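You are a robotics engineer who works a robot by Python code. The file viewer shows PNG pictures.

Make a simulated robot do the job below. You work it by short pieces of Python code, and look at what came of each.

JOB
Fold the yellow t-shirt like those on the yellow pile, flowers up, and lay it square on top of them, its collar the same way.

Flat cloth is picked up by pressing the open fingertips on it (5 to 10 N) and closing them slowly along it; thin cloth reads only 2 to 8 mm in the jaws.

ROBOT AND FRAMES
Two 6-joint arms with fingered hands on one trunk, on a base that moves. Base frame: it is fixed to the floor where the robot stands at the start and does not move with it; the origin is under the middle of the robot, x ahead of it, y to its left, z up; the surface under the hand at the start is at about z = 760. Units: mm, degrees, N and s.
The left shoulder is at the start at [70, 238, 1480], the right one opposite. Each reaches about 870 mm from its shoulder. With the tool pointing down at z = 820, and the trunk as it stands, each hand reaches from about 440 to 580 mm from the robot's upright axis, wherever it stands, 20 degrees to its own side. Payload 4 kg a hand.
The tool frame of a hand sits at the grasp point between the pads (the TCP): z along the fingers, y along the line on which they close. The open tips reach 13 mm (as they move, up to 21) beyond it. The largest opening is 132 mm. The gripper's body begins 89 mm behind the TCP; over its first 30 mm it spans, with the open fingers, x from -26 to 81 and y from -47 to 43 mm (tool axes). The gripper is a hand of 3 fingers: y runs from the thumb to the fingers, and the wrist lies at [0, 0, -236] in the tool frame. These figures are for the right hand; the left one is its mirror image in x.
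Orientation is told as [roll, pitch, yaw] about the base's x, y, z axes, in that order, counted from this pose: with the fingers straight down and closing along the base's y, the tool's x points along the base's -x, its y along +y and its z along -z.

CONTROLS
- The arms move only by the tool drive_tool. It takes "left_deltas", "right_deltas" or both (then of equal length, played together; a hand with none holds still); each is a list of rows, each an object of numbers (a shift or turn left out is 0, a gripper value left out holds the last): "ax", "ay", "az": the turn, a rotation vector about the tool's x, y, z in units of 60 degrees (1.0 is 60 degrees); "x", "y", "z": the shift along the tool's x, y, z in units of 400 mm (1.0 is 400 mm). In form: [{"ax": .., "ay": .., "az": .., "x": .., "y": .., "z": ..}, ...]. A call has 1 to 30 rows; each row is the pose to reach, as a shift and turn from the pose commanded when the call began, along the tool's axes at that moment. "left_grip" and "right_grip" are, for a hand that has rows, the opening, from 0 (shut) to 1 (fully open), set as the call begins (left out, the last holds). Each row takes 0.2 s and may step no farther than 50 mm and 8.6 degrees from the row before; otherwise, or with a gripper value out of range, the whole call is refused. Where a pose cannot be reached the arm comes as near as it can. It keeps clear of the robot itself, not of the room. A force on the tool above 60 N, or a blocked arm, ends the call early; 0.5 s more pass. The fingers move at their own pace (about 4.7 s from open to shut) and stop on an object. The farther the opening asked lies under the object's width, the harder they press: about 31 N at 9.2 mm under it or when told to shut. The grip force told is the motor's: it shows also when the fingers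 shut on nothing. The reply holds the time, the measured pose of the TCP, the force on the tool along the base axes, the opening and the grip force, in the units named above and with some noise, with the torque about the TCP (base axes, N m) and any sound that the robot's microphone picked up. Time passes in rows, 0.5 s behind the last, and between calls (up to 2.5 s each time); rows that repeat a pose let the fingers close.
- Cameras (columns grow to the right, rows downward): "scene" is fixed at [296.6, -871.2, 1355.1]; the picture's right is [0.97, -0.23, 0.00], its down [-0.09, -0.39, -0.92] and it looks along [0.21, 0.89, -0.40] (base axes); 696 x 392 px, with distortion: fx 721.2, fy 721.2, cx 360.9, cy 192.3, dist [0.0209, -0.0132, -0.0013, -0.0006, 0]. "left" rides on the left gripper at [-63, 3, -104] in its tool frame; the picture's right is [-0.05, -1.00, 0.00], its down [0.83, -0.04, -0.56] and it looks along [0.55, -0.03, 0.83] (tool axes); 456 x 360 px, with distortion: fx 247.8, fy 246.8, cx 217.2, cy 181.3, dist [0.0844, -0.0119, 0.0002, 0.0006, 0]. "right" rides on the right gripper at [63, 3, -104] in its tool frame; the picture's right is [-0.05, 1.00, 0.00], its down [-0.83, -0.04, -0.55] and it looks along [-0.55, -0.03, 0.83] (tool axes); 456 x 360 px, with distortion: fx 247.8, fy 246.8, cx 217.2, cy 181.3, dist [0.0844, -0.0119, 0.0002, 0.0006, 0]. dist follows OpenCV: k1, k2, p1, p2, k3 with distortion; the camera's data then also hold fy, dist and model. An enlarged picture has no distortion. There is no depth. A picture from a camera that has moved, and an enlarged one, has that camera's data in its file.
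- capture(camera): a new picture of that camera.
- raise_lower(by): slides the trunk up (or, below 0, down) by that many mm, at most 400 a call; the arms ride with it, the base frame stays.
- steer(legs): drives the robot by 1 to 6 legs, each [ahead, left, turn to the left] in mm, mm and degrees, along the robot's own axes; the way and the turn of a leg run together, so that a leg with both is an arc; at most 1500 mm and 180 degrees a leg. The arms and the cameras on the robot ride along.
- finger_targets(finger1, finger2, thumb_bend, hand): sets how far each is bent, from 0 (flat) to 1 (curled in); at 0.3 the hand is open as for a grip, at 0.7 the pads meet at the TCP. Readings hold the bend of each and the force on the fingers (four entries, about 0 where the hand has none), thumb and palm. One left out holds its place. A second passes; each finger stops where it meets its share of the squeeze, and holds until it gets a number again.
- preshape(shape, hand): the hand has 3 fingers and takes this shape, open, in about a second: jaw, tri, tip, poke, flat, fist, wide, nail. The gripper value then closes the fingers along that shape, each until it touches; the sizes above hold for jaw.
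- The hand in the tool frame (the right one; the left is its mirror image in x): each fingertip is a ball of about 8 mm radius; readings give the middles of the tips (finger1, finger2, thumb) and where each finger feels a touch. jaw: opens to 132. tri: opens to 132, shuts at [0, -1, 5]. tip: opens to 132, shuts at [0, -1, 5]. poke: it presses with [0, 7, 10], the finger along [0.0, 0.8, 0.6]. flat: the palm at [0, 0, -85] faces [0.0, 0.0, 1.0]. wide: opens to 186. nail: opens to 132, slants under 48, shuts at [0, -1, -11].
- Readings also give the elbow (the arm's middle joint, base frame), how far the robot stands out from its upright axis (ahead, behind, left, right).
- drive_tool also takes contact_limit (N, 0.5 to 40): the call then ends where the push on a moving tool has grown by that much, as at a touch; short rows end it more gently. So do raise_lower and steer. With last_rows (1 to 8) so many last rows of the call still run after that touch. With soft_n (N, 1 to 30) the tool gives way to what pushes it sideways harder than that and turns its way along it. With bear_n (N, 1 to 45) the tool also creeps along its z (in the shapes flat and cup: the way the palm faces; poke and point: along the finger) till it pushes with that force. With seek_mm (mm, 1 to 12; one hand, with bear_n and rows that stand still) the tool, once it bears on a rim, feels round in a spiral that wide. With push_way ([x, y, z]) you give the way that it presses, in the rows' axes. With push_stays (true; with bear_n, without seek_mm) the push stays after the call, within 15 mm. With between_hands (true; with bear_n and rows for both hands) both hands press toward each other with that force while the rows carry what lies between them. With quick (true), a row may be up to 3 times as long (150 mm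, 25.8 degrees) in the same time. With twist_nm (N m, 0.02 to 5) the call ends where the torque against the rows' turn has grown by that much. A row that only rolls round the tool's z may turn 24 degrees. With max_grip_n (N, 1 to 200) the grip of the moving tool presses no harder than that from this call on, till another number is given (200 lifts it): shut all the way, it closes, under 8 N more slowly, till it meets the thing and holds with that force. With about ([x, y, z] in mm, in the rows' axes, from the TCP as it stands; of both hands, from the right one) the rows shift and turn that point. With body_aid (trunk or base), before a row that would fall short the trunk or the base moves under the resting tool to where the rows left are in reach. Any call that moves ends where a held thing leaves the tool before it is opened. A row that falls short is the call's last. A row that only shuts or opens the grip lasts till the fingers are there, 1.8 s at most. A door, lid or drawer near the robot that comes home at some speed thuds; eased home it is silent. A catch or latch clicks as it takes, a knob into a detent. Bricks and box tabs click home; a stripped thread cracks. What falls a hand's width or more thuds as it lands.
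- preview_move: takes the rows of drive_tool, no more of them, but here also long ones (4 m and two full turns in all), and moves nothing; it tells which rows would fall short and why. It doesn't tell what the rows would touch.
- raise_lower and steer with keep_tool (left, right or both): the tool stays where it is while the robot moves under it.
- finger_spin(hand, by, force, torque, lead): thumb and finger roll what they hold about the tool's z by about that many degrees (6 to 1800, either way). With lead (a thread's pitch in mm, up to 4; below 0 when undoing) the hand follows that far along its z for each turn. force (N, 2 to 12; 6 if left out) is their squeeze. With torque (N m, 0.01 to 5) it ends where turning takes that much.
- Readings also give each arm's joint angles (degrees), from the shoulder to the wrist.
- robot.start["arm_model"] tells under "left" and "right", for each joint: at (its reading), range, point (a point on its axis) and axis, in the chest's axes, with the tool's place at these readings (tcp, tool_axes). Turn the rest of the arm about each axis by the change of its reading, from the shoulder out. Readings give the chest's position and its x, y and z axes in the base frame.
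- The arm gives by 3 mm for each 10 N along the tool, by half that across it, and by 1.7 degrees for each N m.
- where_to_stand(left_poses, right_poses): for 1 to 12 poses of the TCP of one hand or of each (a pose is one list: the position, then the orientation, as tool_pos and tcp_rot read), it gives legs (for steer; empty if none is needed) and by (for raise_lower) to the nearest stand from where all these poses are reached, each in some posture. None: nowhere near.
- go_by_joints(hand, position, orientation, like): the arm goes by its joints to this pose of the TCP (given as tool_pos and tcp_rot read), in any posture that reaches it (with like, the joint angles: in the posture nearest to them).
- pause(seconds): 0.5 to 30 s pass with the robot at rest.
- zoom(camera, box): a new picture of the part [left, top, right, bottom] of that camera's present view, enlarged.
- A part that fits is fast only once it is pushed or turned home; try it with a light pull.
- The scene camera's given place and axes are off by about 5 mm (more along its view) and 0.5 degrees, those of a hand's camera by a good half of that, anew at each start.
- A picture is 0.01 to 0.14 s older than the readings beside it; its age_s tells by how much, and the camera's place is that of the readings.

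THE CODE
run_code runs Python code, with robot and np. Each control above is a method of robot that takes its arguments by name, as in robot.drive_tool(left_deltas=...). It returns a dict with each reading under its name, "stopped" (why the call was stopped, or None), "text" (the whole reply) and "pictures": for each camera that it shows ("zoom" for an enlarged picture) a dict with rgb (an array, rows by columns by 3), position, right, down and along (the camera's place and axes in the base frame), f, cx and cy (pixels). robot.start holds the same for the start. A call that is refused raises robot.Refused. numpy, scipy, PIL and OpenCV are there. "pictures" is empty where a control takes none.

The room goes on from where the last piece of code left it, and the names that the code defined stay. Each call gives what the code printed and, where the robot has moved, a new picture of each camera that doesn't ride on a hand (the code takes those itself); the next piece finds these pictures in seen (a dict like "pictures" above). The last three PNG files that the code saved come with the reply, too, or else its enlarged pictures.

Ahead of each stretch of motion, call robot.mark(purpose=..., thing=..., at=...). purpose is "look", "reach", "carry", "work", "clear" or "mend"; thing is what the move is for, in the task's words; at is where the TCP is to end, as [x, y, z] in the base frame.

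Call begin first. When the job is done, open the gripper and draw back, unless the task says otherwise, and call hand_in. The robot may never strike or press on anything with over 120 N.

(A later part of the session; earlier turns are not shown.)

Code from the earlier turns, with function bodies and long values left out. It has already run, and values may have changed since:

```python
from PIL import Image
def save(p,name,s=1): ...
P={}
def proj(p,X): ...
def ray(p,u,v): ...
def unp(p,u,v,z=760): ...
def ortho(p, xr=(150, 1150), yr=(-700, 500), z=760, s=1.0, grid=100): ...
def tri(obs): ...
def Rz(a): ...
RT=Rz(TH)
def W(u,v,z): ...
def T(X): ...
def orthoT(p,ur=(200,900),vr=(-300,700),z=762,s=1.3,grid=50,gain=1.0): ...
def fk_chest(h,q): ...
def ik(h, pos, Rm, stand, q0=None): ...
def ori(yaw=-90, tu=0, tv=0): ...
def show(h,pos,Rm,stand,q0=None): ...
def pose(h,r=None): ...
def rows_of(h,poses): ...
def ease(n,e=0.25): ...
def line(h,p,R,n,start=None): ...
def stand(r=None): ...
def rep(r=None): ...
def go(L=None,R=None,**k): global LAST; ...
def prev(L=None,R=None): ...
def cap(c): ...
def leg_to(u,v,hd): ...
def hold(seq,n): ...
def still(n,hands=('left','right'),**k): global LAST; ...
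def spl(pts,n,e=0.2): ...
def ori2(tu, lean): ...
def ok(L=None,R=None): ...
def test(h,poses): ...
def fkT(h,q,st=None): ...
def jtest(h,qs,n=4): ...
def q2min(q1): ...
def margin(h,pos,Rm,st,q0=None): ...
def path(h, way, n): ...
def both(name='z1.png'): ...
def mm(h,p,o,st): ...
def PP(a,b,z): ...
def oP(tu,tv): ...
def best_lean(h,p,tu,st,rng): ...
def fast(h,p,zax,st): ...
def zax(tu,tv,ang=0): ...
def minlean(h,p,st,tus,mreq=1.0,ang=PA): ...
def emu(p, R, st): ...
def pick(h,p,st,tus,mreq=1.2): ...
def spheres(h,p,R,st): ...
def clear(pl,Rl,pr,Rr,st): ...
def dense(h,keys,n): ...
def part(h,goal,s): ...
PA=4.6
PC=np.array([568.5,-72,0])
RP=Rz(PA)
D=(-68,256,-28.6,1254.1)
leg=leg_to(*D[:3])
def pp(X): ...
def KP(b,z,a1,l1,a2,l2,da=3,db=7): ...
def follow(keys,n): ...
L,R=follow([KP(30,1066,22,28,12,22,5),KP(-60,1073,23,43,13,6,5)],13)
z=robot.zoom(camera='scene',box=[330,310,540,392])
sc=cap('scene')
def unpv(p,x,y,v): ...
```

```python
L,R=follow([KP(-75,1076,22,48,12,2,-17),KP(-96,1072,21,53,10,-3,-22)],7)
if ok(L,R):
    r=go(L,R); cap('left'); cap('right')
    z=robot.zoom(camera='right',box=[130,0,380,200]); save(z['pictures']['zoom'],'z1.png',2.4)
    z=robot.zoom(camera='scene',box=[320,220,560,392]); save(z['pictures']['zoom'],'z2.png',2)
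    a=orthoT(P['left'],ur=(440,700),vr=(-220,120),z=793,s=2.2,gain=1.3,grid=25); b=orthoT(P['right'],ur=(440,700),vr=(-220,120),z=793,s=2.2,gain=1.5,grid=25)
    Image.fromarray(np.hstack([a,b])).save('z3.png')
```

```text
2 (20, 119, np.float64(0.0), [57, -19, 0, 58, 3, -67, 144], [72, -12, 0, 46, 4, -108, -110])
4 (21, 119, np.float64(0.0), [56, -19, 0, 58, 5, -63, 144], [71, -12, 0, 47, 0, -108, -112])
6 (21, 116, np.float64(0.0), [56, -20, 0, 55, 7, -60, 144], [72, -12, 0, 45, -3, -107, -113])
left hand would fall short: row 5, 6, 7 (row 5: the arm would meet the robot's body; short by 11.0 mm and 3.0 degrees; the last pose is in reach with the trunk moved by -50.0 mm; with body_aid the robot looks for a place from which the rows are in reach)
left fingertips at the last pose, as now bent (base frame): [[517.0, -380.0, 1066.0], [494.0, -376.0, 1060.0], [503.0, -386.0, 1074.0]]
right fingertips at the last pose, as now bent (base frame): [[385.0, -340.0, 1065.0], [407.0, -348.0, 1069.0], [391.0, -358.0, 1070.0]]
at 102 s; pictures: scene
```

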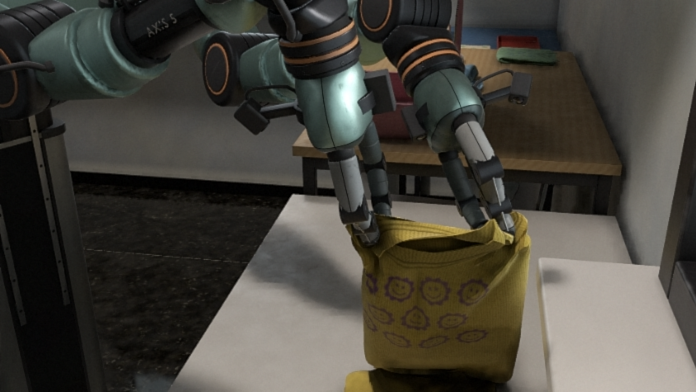

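```python
L,R=follow([KP(-75,1076,18,47,9,2,-17),KP(-96,1072,16,53,8,-4,-22)],7)
if ok(L,R):
    r=go(L,R); cap('left'); cap('right')
    z=robot.zoom(camera='right',box=[130,0,380,200]); save(z['pictures']['zoom'],'z1.png',2.4)
    z=robot.zoom(camera='scene',box=[320,220,560,392]); save(z['pictures']['zoom'],'z2.png',2)
    a=orthoT(P['left'],ur=(440,700),vr=(-220,120),z=793,s=2.2,gain=1.3,grid=25); b=orthoT(P['right'],ur=(440,700),vr=(-220,120),z=793,s=2.2,gain=1.5,grid=25)
    Image.fromarray(np.hstack([a,b])).save('z3.png')
```

```text
2 (24, 119, np.float64(0.0), [59, -18, 0, 55, 6, -69, 143], [74, -12, 0, 40, 3, -107, -110])
4 (28, 119, np.float64(0.0), [59, -17, 0, 54, 11, -65, 142], [74, -13, 0, 41, -1, -107, -112])
6 (30, 115, np.float64(0.0), [59, -17, 0, 51, 14, -61, 141], [74, -13, 0, 41, -4, -107, -113])
preview ok
t 104.3 stopped None stand [ -71.4  257.7  -28.5 1254.2]
  l [ 610.8 -157.6 1072.3] z-axis [ 0.33 -0.74 -0.58] y-axis [-0.05  0.6  -0.8 ] F [-0.3  0.1 -0.5] w 0.7 g 31.2 q [57, -18, 0, 56, 13, -64, 141]
  r [ 497.1 -174.2 1071.6] z-axis [ 0.14 -0.06 -0.99] y-axis [-0.08  0.99 -0.07] F [ 0.1  0.3 -0.2] w 0.3 g 30.9 q [71, -13, 0, 47, -6, -110, -113]
at 105 s; pictures: scene, z1.png, z2.png, z3.png
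```

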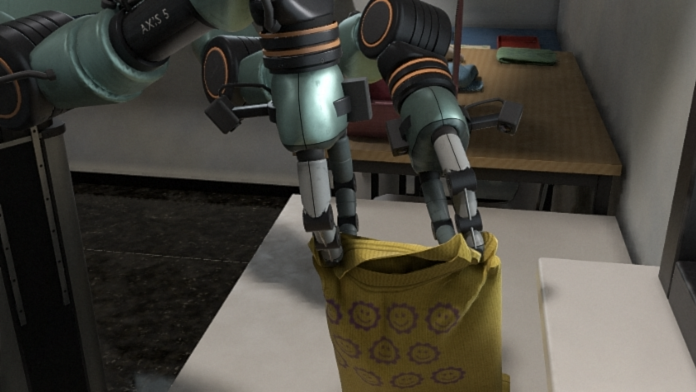

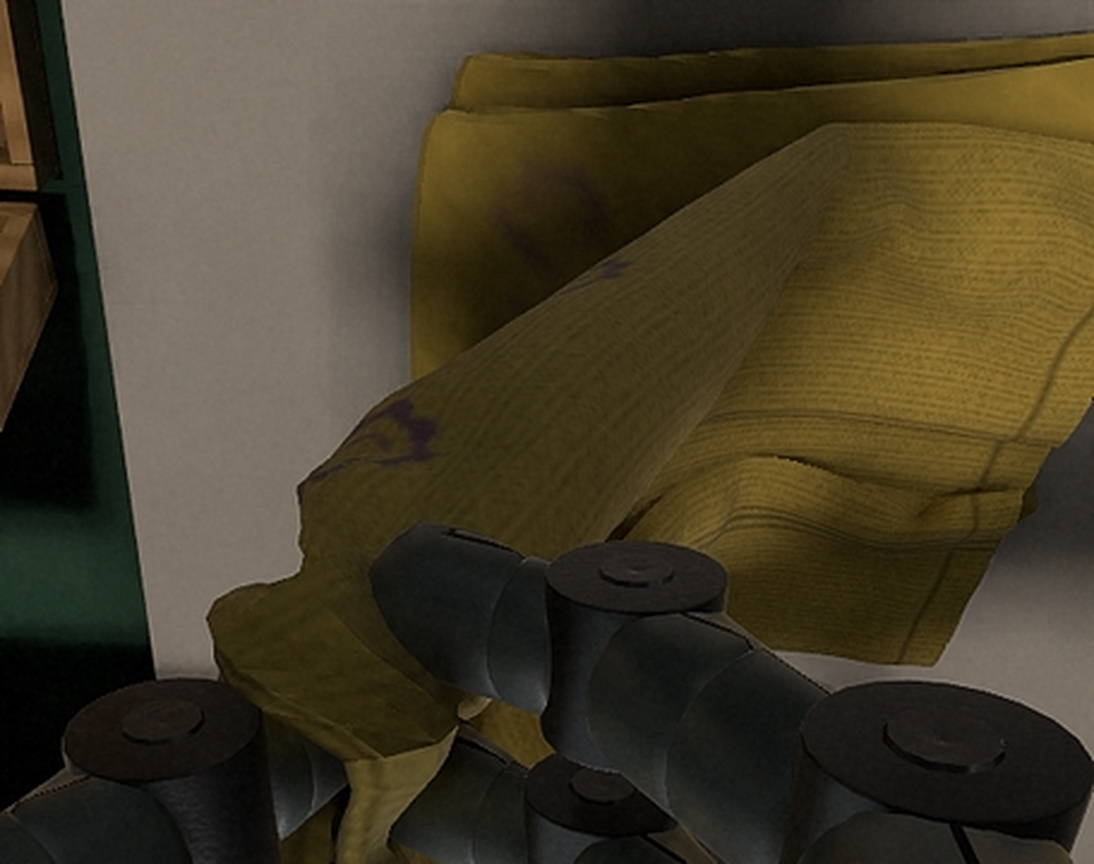

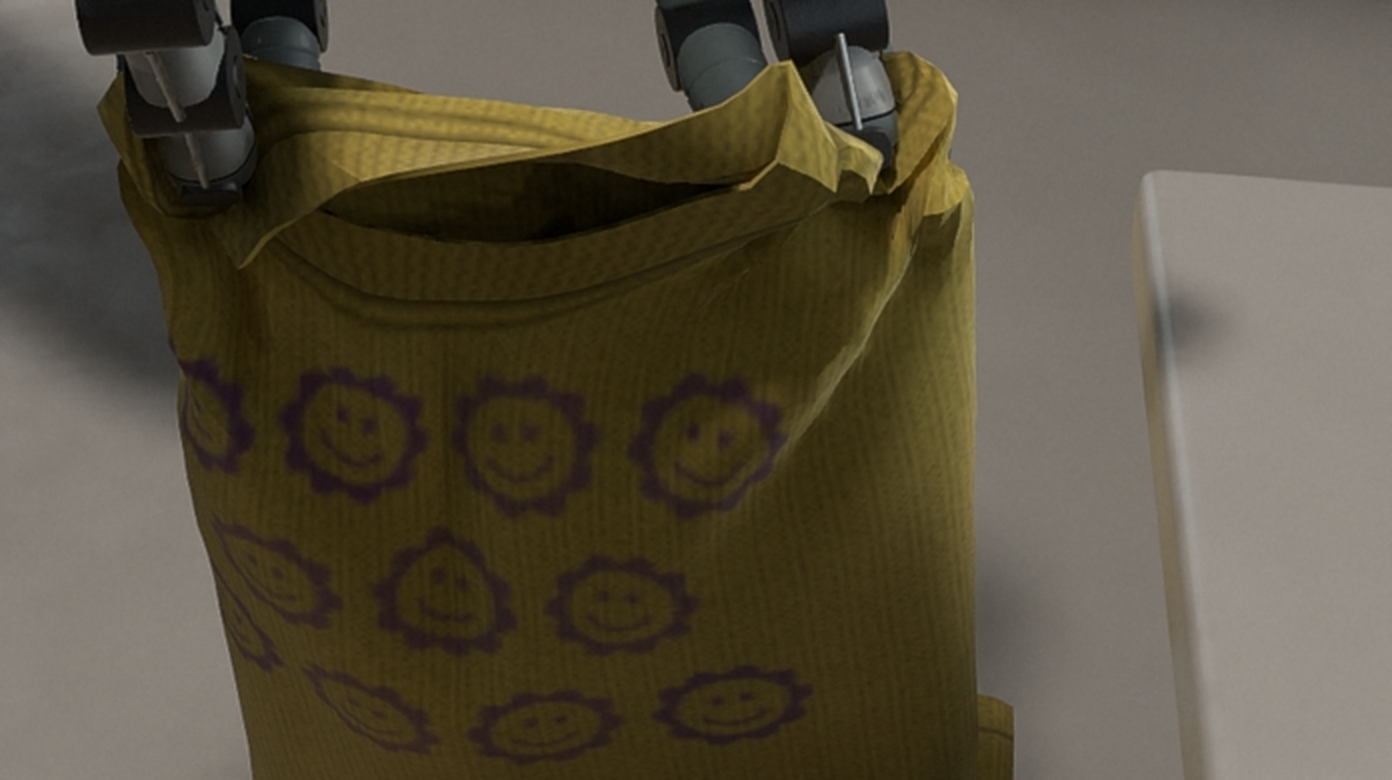

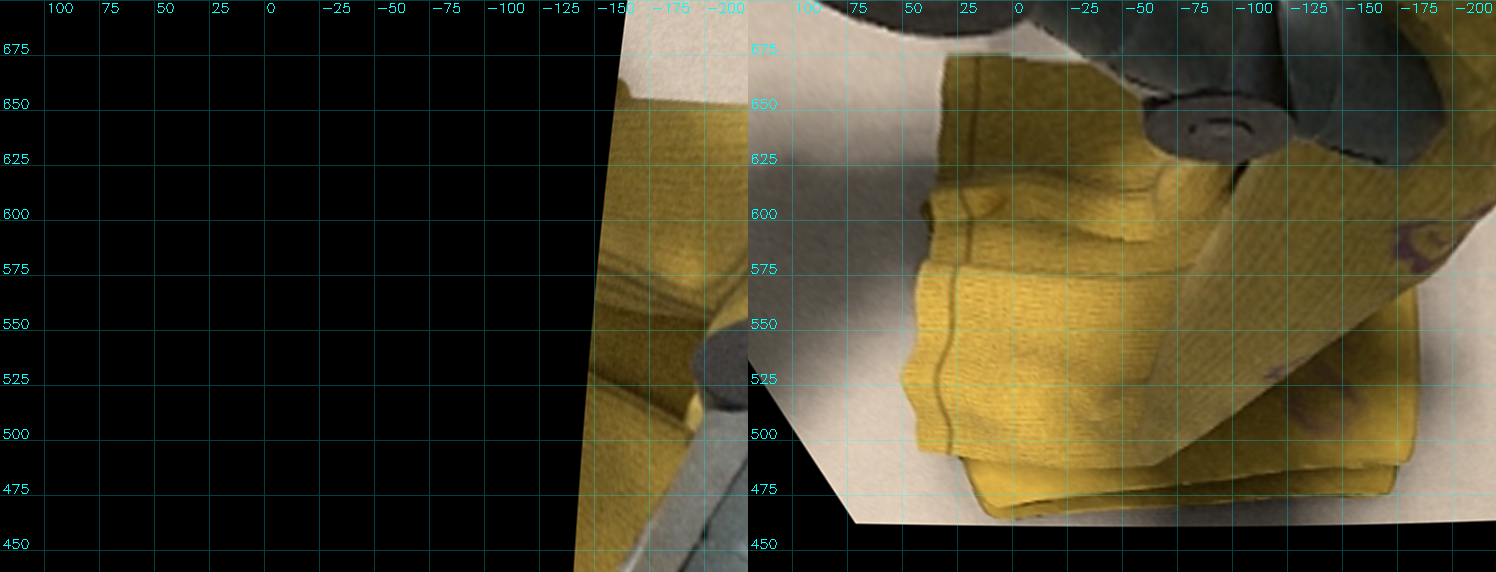

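```python
def KP(b,z,a1,l1,a2,l2,da=-13,db=3,dz=-9): return (PP(57+da,b+db,z+dz),oP(a1,-l1)),(PP(-57+da,b,z),oP(a2,l2))
keys=[KP(-40,1112,20,40,14,10,-17,4,-6),KP(25,1143,22,28,18,23,-13,2,-9)]
L,R=follow(keys,11)
if ok(L,R):
    robot.mark(purpose='mend',thing='yellow t-shirt',at=(RT@keys[-1][1][0]).round().tolist())
    r=go(L,R); both()
    z=robot.zoom(camera='scene',box=[300,100,600,392]); save(z['pictures']['zoom'],'z2.png',2.2)
    a=orthoT(P['left'],ur=(440,700),vr=(-220,120),z=795,s=2.2,gain=1.3,grid=25); b=orthoT(P['right'],ur=(440,700),vr=(-220,120),z=795,s=2.2,gain=1.5,grid=25)
    Image.fromarray(np.hstack([a,b])).save('z3.png')
```

```text
3 (25, 140, np.float64(0.0), [60, -18, 0, 58, 5, -74, 143], [73, -12, 0, 47, 6, -111, -108])
7 (20, 165, np.float64(0.5), [62, -17, 0, 64, -2, -90, 141], [72, -13, 0, 54, 20, -115, -98])
10 (18, 175, np.float64(3.3), [63, -17, 0, 66, -5, -96, 139], [71, -14, 0, 56, 25, -115, -93])
right hand would fall short: row 7, 8, 9, 10, 11 (row 7: joint 5 at its end (1 is at the shoulder); short by 17.0 mm and 3.0 degrees; the last pose is in reach with the trunk moved by 50.0 mm; with body_aid the robot looks for a place from which the rows are in reach)
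left fingertips at the last pose, as now bent (base frame): [[561.0, -270.0, 1130.0], [539.0, -264.0, 1122.0], [546.0, -279.0, 1133.0]]
right fingertips at the last pose, as now bent (base frame): [[432.0, -225.0, 1140.0], [453.0, -236.0, 1145.0], [438.0, -243.0, 1138.0]]
at 108 s; pictures: scene
```

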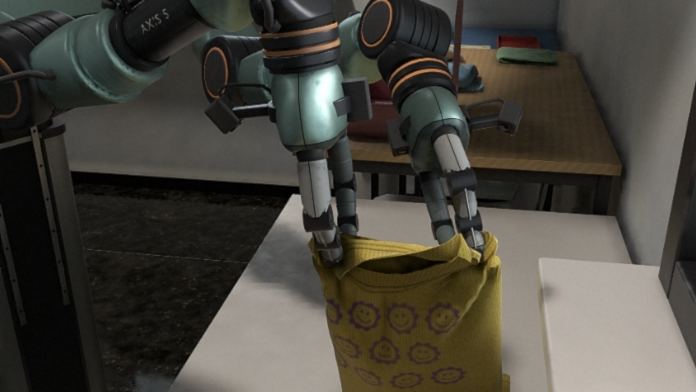

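```python
st=stand()
for b,z in ((-40,1112),(25,1143)):
    print(b,z)
    for l2 in (0,8,16,24):
        print('  R lean',l2,[(t,round(float(fast('right',PP(-70,b,z),zax(t,l2,PA),st)[0]),1)) for t in (2,5,8,11,14,20,26,32)])
    for l1 in (25,35,45,55):
        print('  L lean',l1,[(t,round(float(fast('left',PP(44,b+2,z-9),zax(t,-l1,PA),st)[0]),1)) for t in (8,12,16,20,26)])
```

```text
-40 1112
  R lean 0 [(2, -0.1), (5, 2.5), (8, 1.6), (11, 1.2), (14, 1.2), (20, 1.6), (26, 2.7), (32, 2.5)]
  R lean 8 [(2, -2.6), (5, 0.3), (8, 2.4), (11, 1.6), (14, 1.3), (20, 1.6), (26, 2.4), (32, 3.8)]
  R lean 16 [(2, -5.2), (5, -2.4), (8, 0.5), (11, 2.6), (14, 2.0), (20, 1.9), (26, 2.7), (32, 4.1)]
  R lean 24 [(2, -8.0), (5, -5.2), (8, -2.3), (11, 0.6), (14, 3.1), (20, 2.7), (26, 3.4), (32, 4.7)]
  L lean 25 [(8, -3.1), (12, -0.6), (16, 1.7), (20, 3.8), (26, 0.2)]
  L lean 35 [(8, 3.7), (12, 6.2), (16, 5.1), (20, 2.8), (26, -0.8)]
  L lean 45 [(8, 9.4), (12, 7.2), (16, 4.9), (20, 2.5), (26, -1.3)]
  L lean 55 [(8, 9.6), (12, 7.4), (16, 5.0), (20, 2.6), (26, -1.3)]
25 1143
  R lean 0 [(2, -0.0), (5, -1.1), (8, -1.5), (11, -1.6), (14, -1.9), (20, -3.8), (26, -5.6), (32, -7.4)]
  R lean 8 [(2, 0.8), (5, -0.5), (8, -1.3), (11, -1.6), (14, -1.6), (20, -1.1), (26, -0.9), (32, -2.5)]
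  R lean 16 [(2, -1.0), (5, 0.6), (8, -0.6), (11, -1.1), (14, -1.2), (20, -0.9), (26, 0.0), (32, 1.4)]
  R lean 24 [(2, -2.9), (5, -0.0), (8, 0.5), (11, -0.2), (14, -0.5), (20, -0.2), (26, 0.7), (32, 2.0)]
  L lean 25 [(8, 7.5), (12, 8.2), (16, 7.2), (20, 4.8), (26, 1.1)]
  L lean 35 [(8, 9.3), (12, 9.5), (16, 7.7), (20, 5.3), (26, 1.4)]
  L lean 45 [(8, 11.6), (12, 11.0), (16, 8.6), (20, 6.1), (26, 2.0)]
  L lean 55 [(8, 14.2), (12, 12.1), (16, 9.7), (20, 7.1), (26, 2.9)]
at 108 s; pictures: none, as the robot has not moved
```

```python
keys=[KP(-40,1110,15,41,7,7,-17,4,-6),KP(18,1135,14,29,7,18,-13,2,-9)]
L,R=follow(keys,11)
if ok(L,R):
    robot.mark(purpose='mend',thing='yellow t-shirt',at=(RT@keys[-1][1][0]).round().tolist())
    r=go(L,R); both()
    z=robot.zoom(camera='scene',box=[300,100,600,392]); save(z['pictures']['zoom'],'z2.png',2.2)
    a=orthoT(P['left'],ur=(440,700),vr=(-220,120),z=795,s=2.2,gain=1.3,grid=25); b=orthoT(P['right'],ur=(440,700),vr=(-220,120),z=795,s=2.2,gain=1.5,grid=25)
    Image.fromarray(np.hstack([a,b])).save('z3.png')
```

```text
3 (29, 137, np.float64(0.0), [61, -16, 0, 55, 11, -74, 142], [78, -13, 0, 37, 3, -110, -109])
7 (26, 160, np.float64(0.0), [66, -14, 0, 58, 7, -90, 141], [82, -14, 0, 33, 14, -113, -102])
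10 (25, 167, np.float64(0.0), [68, -13, 0, 58, 5, -96, 140], [83, -15, 0, 33, 19, -114, -99])
right hand would fall short: row 9, 10, 11 (row 9: joint 5 at its end (1 is at the shoulder); short by 8.0 mm and 1.0 degrees; the last pose is in reach with the trunk moved by 50.0 mm; with body_aid the robot looks for a place from which the rows are in reach)
left fingertips at the last pose, as now bent (base frame): [[559.0, -277.0, 1120.0], [536.0, -270.0, 1116.0], [544.0, -286.0, 1125.0]]
right fingertips at the last pose, as now bent (base frame): [[428.0, -232.0, 1133.0], [451.0, -241.0, 1135.0], [435.0, -250.0, 1131.0]]
at 110 s; pictures: scene
```

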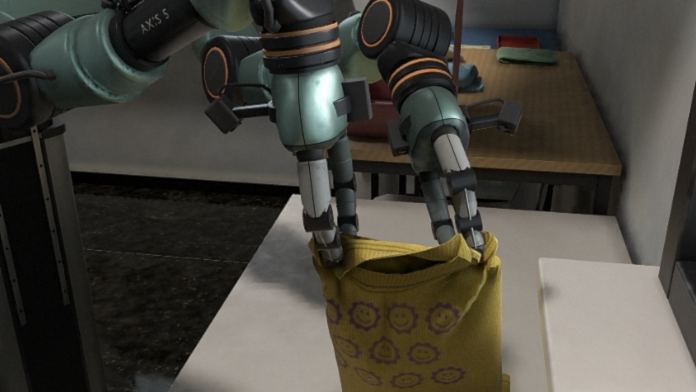

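```python
keys=[KP(-40,1098,15,41,8,7,-17,4,-6),KP(22,1108,14,29,8,20,-13,2,-9)]
L,R=follow(keys,10)
def views():
    both()
    z=robot.zoom(camera='scene',box=[300,100,600,392]); save(z['pictures']['zoom'],'z2.png',2.2)
    a=orthoT(P['left'],ur=(440,700),vr=(-220,120),z=795,s=2.2,gain=1.3,grid=25); b=orthoT(P['right'],ur=(440,700),vr=(-220,120),z=795,s=2.2,gain=1.5,grid=25)
    Image.fromarray(np.hstack([a,b])).save('z3.png')
if ok(L,R):
    robot.mark(purpose='mend',thing='yellow t-shirt',at=(RT@(keys[-1][1][0]+[0,0,35])).round().tolist())
    r=go(L,R)
    LAST=robot.raise_lower(by=35); rep(); views()
```

```text
3 (29, 134, np.float64(0.0), [61, -16, 0, 56, 10, -76, 142], [77, -13, 0, 39, 4, -110, -108])
6 (27, 141, np.float64(0.0), [63, -14, 0, 59, 7, -88, 140], [78, -14, 0, 38, 14, -113, -103])
9 (27, 143, np.float64(0.0), [64, -13, 0, 60, 4, -95, 139], [77, -15, 0, 39, 20, -114, -99])
right hand would fall short: row 9, 10 (row 9: joint 5 at its end (1 is at the shoulder); short by 11.0 mm and 2.0 degrees; the last pose is in reach with the trunk moved by 50.0 mm; with body_aid the robot looks for a place from which the rows are in reach)
left fingertips at the last pose, as now bent (base frame): [[560.0, -274.0, 1093.0], [537.0, -266.0, 1089.0], [545.0, -282.0, 1098.0]]
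right fingertips at the last pose, as now bent (base frame): [[430.0, -229.0, 1106.0], [452.0, -238.0, 1108.0], [436.0, -246.0, 1103.0]]
at 110 s; pictures: scene
```

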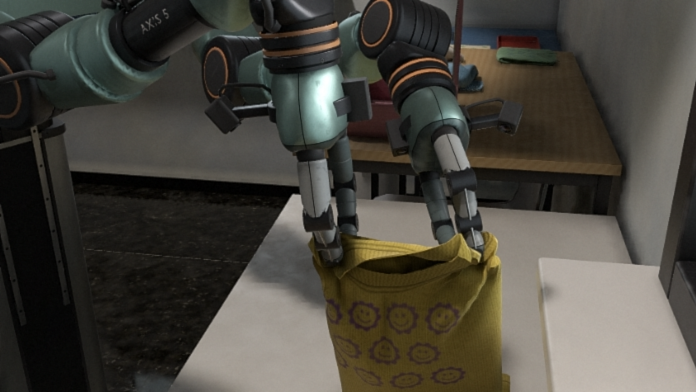

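```python
keys=[KP(-40,1082,15,41,8,7,-17,4,-6),KP(22,1082,14,29,9,20,-13,2,-9)]
L,R=follow(keys,9)
if ok(L,R):
    robot.mark(purpose='mend',thing='yellow t-shirt',at=(RT@(keys[-1][1][0]+[0,0,60])).round().tolist())
    r=go(L,R)
    LAST=robot.raise_lower(by=60); rep(); views()
```

```text
3 (28, 122, np.float64(0.0), [60, -16, 0, 57, 9, -77, 141], [75, -14, 0, 40, 5, -110, -108])
6 (28, 121, np.float64(0.0), [61, -14, 0, 60, 5, -89, 139], [73, -15, 0, 42, 15, -112, -102])
8 (27, 120, np.float64(0.0), [61, -13, 0, 61, 4, -92, 138], [72, -15, 0, 43, 19, -113, -99])
preview ok
t 112.7 stopped None stand [ -71.4  257.7  -28.5 1254.1]
  l [ 609.5  -44.8 1072.6] z-axis [ 0.28 -0.45 -0.85] y-axis [-0.07  0.87 -0.49] F [ 0.  -0.1 -0.2] w 0.7 g 31.4 q [59, -14, 0, 65, 3, -95, 138]
  r [ 496.4  -55.4 1082.3] z-axis [ 0.13  0.35 -0.93] y-axis [-0.08  0.94  0.34] F [ 0.1 -0.1 -0.7] w 0.3 g 30.6 q [70, -16, 0, 49, 18, -116, -99]
t 114.0 stopped None stand [ -71.4  257.8  -28.5 1313.4]
  l [ 609.2  -44.7 1131.9] z-axis [ 0.28 -0.45 -0.85] y-axis [-0.07  0.87 -0.49] F [ 0.2  0.1 -0.3] w 0.7 g 31.4 q [59, -14, 0, 66, 3, -95, 138]
  r [ 496.9  -55.9 1141.4] z-axis [ 0.13  0.35 -0.93] y-axis [-0.08  0.94  0.34] F [ 0.4  0.2 -0.5] w 0.3 g 30.9 q [70, -16, 0, 49, 18, -116, -99]
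at 115 s; pictures: scene, z1.png, z2.png, z3.png
```

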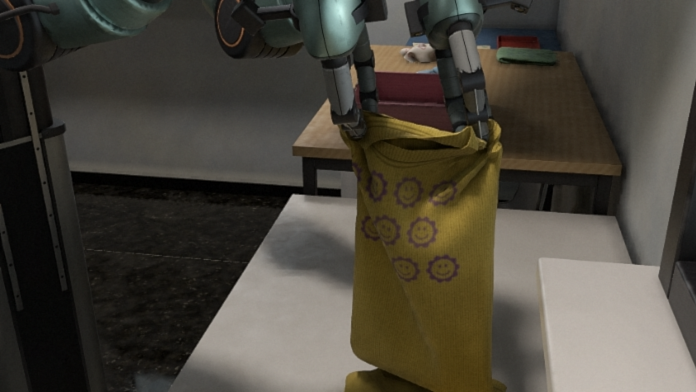

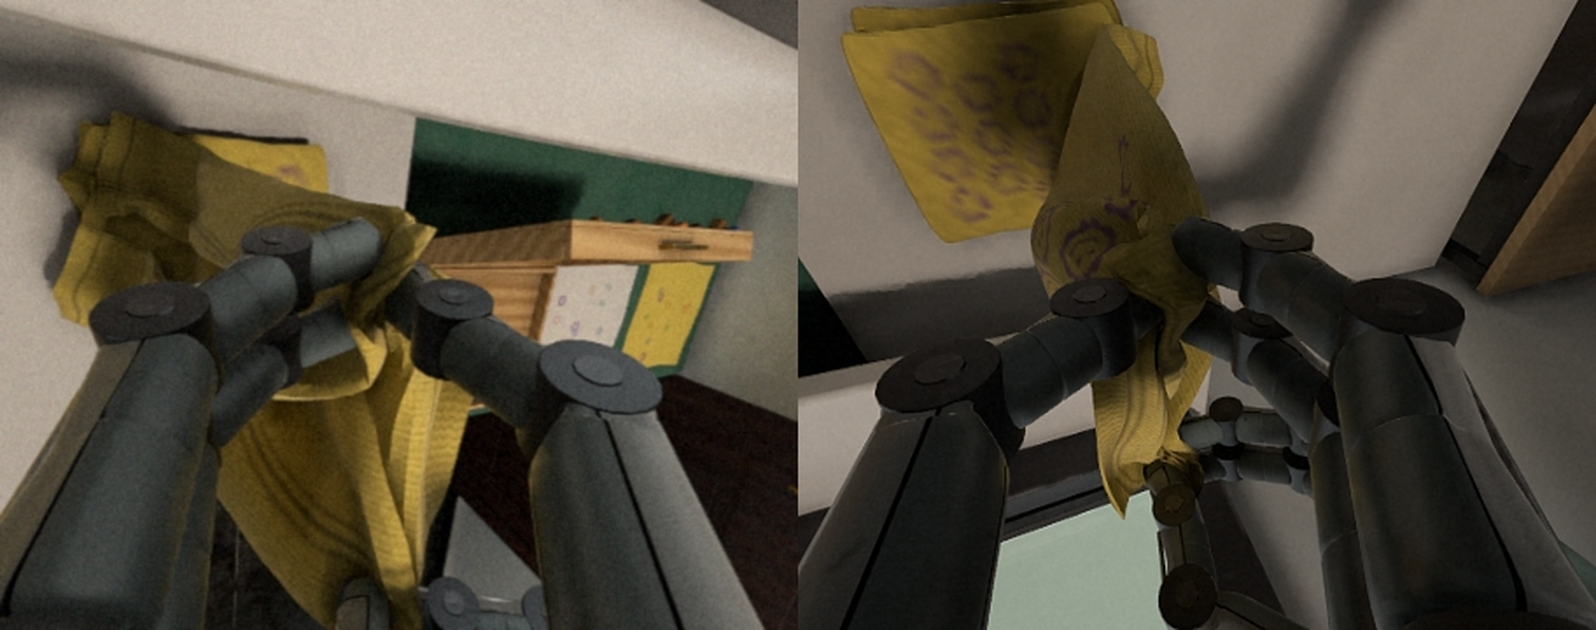

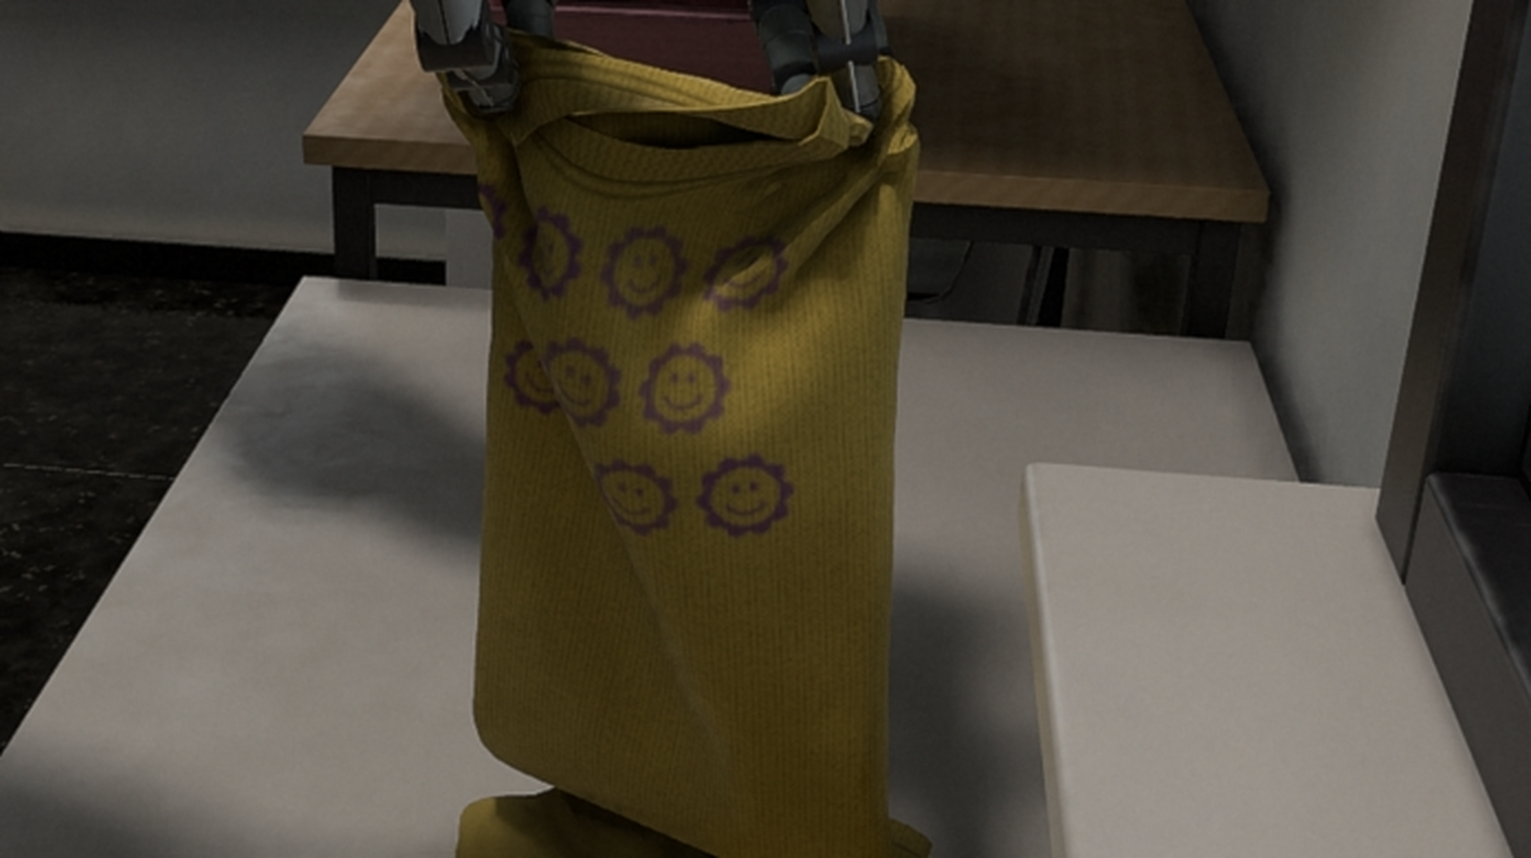

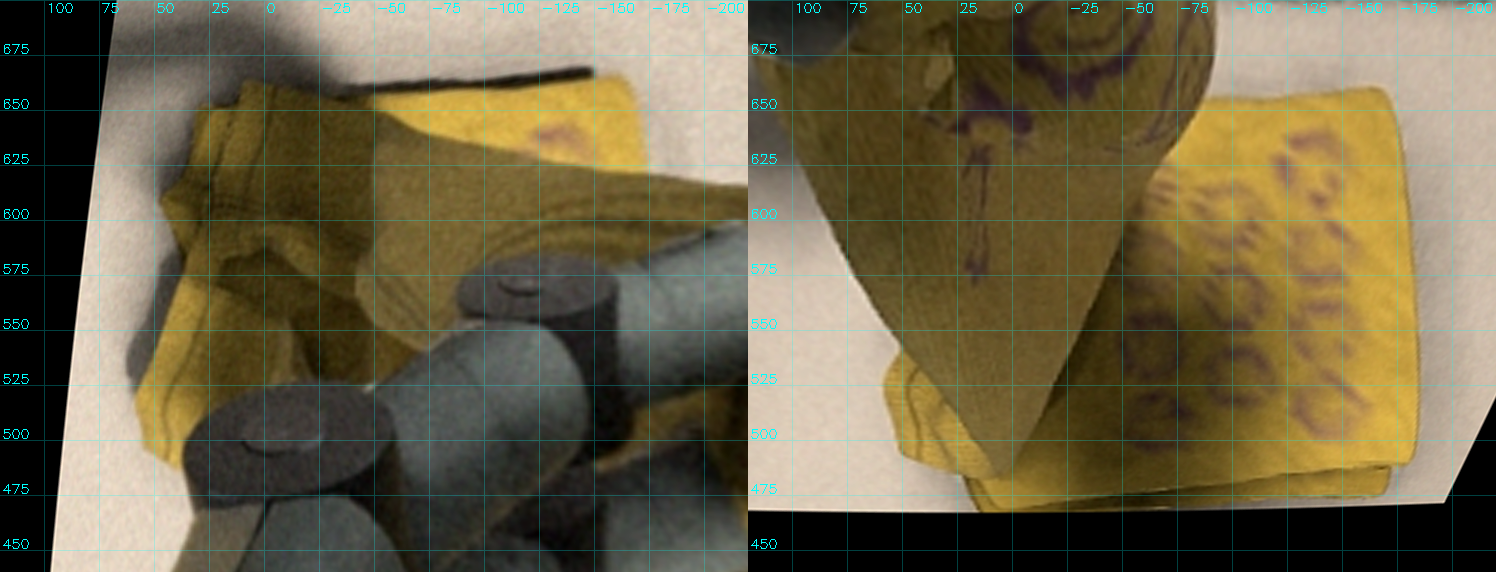

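```python
keys=[KP(-15,1138,14,34,9,13,-12,16,-4),KP(-72,1112,15,43,9,2,-12,18,-2)]
L,R=follow(keys,10)
if ok(L,R):
    robot.mark(purpose='carry',thing='yellow t-shirt',at=(RT@keys[-1][1][0]).round().tolist())
    r=go(L,R); views()
```

```text
3 (33, 173, np.float64(0.0), [61, -14, 0, 58, 7, -85, 139], [74, -14, 0, 40, 12, -110, -104])
6 (36, 162, np.float64(0.0), [61, -15, 0, 53, 9, -76, 140], [74, -13, 0, 38, 6, -107, -108])
9 (37, 149, np.float64(0.0), [60, -15, 0, 50, 10, -70, 140], [73, -13, 0, 38, 2, -104, -111])
preview ok
t 117.4 stopped None stand [ -71.4  257.7  -28.5 1313.3]
  l [ 618.5 -123.  1110.5] z-axis [ 0.31 -0.63 -0.71] y-axis [-0.06  0.73 -0.68] F [-0.   0.1 -0.6] w 0.7 g 30.8 q [58, -16, 0, 55, 9, -73, 140]
  r [ 505.1 -149.7 1113.3] z-axis [ 0.16  0.05 -0.99] y-axis [-0.08  1.    0.03] F [-0.2  0.2 -0.3] w 0.3 g 31.2 q [70, -13, 0, 45, 0, -108, -111]
at 118 s; pictures: scene, z1.png, z2.png, z3.png
```

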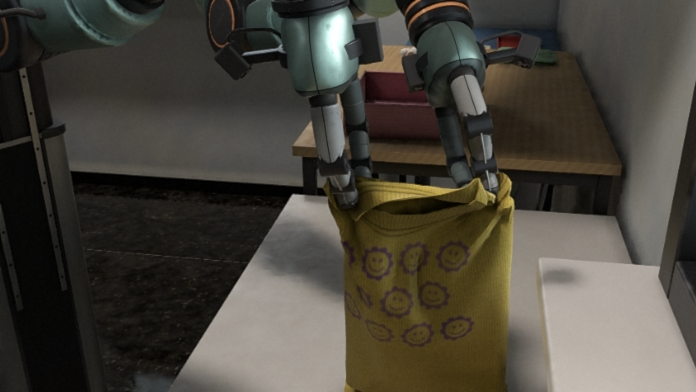

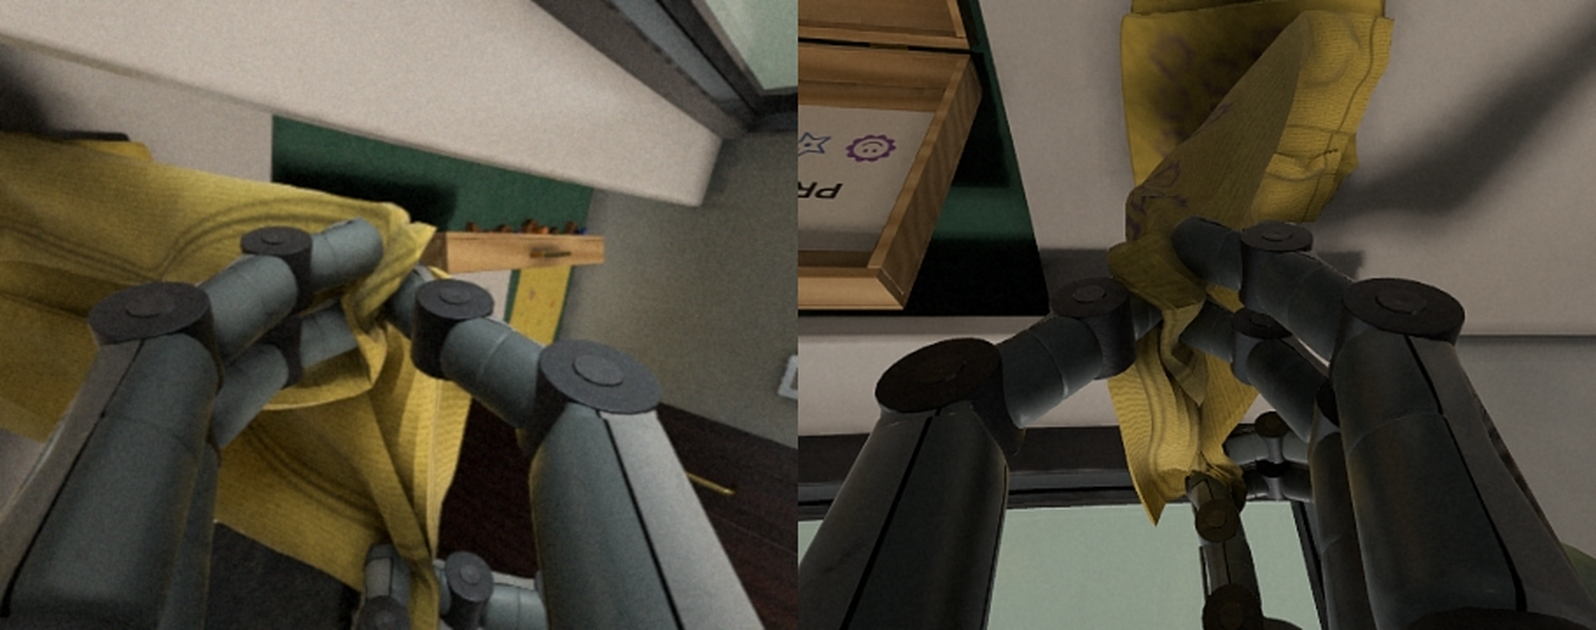

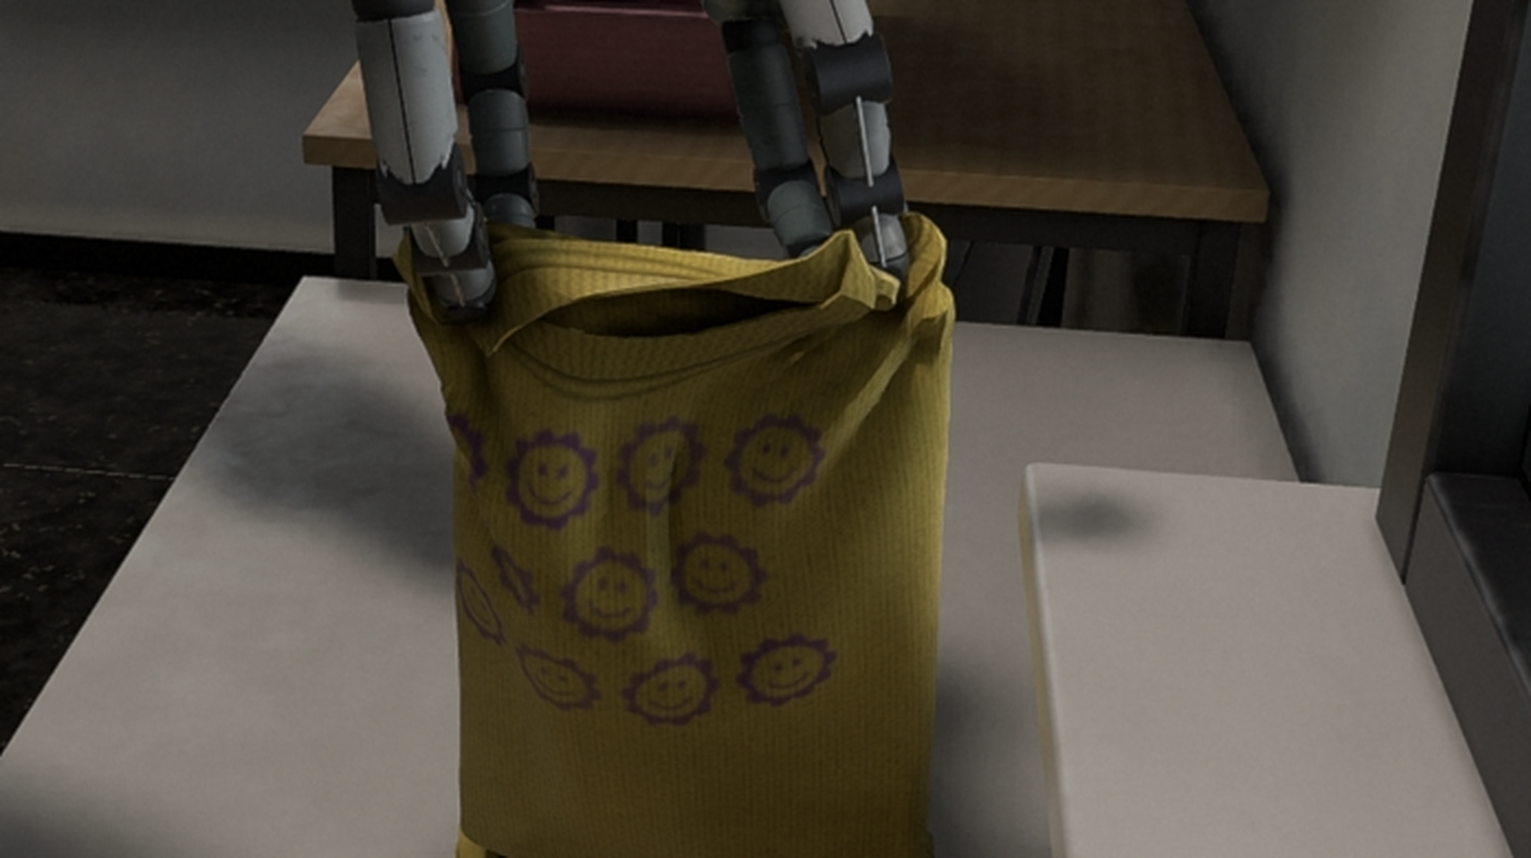

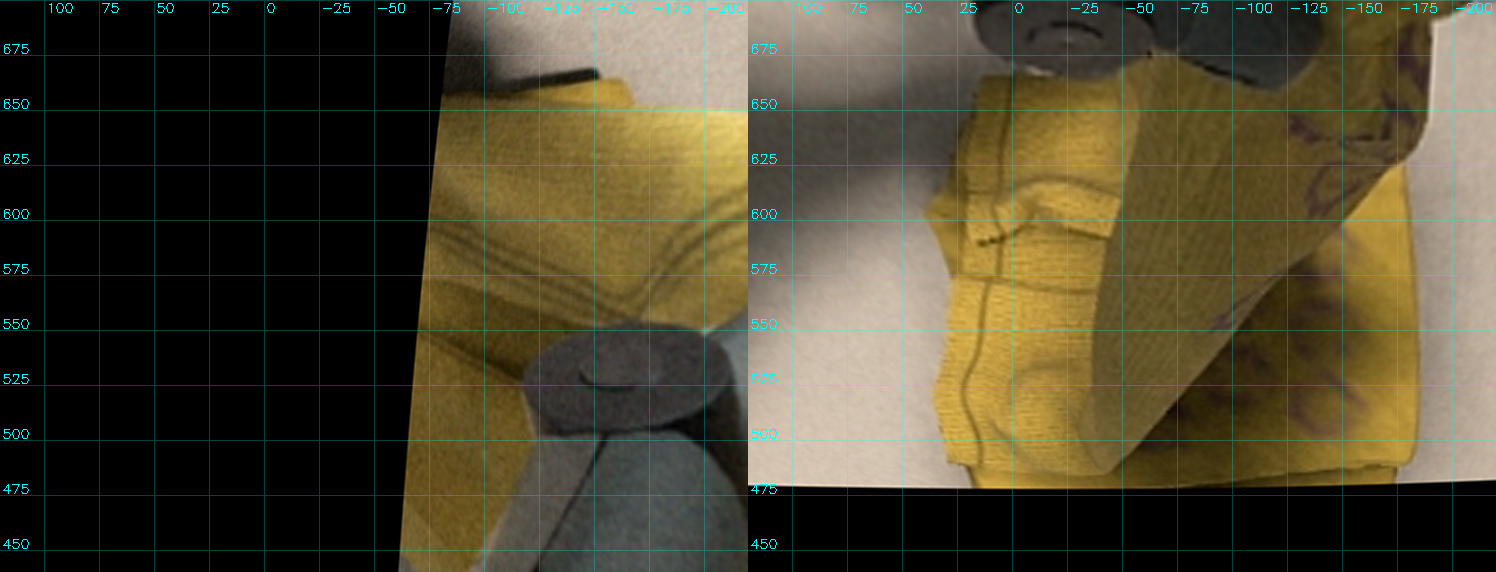

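```python
keys=[KP(-104,1090,17,50,10,-4,-5,20,-2)]
L,R=follow(keys,5)
st=stand(); st2=(st[0],st[1],st[2],st[3]-105)
print(clear(keys[0][0][0]-[0,0,105],keys[0][0][1],keys[0][1][0]-[0,0,105],keys[0][1][1],st2))
if ok(L,R):
    robot.mark(purpose='work',thing='yellow t-shirt',at=(RT@PP(-61,35,832)).round().tolist())
    r=go(L,R)
    LAST=robot.raise_lower(by=-105); rep(); views()
```

```text
1 (37, 139, np.float64(0.0), [60, -16, 0, 48, 11, -65, 140], [73, -12, 0, 37, 0, -102, -112])
3 (36, 125, np.float64(0.0), [60, -16, 0, 44, 13, -58, 139], [73, -12, 0, 35, -3, -98, -113])
4 (36, 122, np.float64(0.0), [60, -16, 0, 43, 14, -56, 139], [73, -12, 0, 34, -3, -97, -113])
(36, 43, np.float64(0.0), [60, -16, 0, 43, 14, -56, 139], [73, -12, 0, 34, -3, -97, -113])
preview ok
t 119.8 stopped None stand [ -71.4  257.8  -28.5 1313.3]
  l [ 627.1 -150.9 1088.6] z-axis [ 0.35 -0.71 -0.61] y-axis [-0.05  0.64 -0.77] F [-0.1 -0.1 -0.8] w 0.7 g 30.7 q [57, -16, 0, 50, 12, -59, 139]
  r [ 515.  -179.9 1090.4] z-axis [ 0.18 -0.06 -0.98] y-axis [-0.08  0.99 -0.07] F [ 0.1  0.1 -0.2] w 0.3 g 31.2 q [70, -13, 0, 42, -4, -101, -113]
t 121.7 stopped None stand [ -71.4  257.7  -28.5 1209.5]
  l [ 626.8 -151.   984.2] z-axis [ 0.35 -0.71 -0.61] y-axis [-0.05  0.64 -0.77] F [ 0.3 -0.1 -0.9] w 0.7 g 31.4 q [57, -16, 0, 49, 12, -59, 139]
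  r [ 514.5 -179.4  986.8] z-axis [ 0.18 -0.06 -0.98] y-axis [-0.08  0.99 -0.07] F [ 0.1  0.2 -0.3] w 0.3 g 30.9 q [70, -13, 0, 42, -4, -101, -113]
at 123 s; pictures: scene, z1.png, z2.png, z3.png
```

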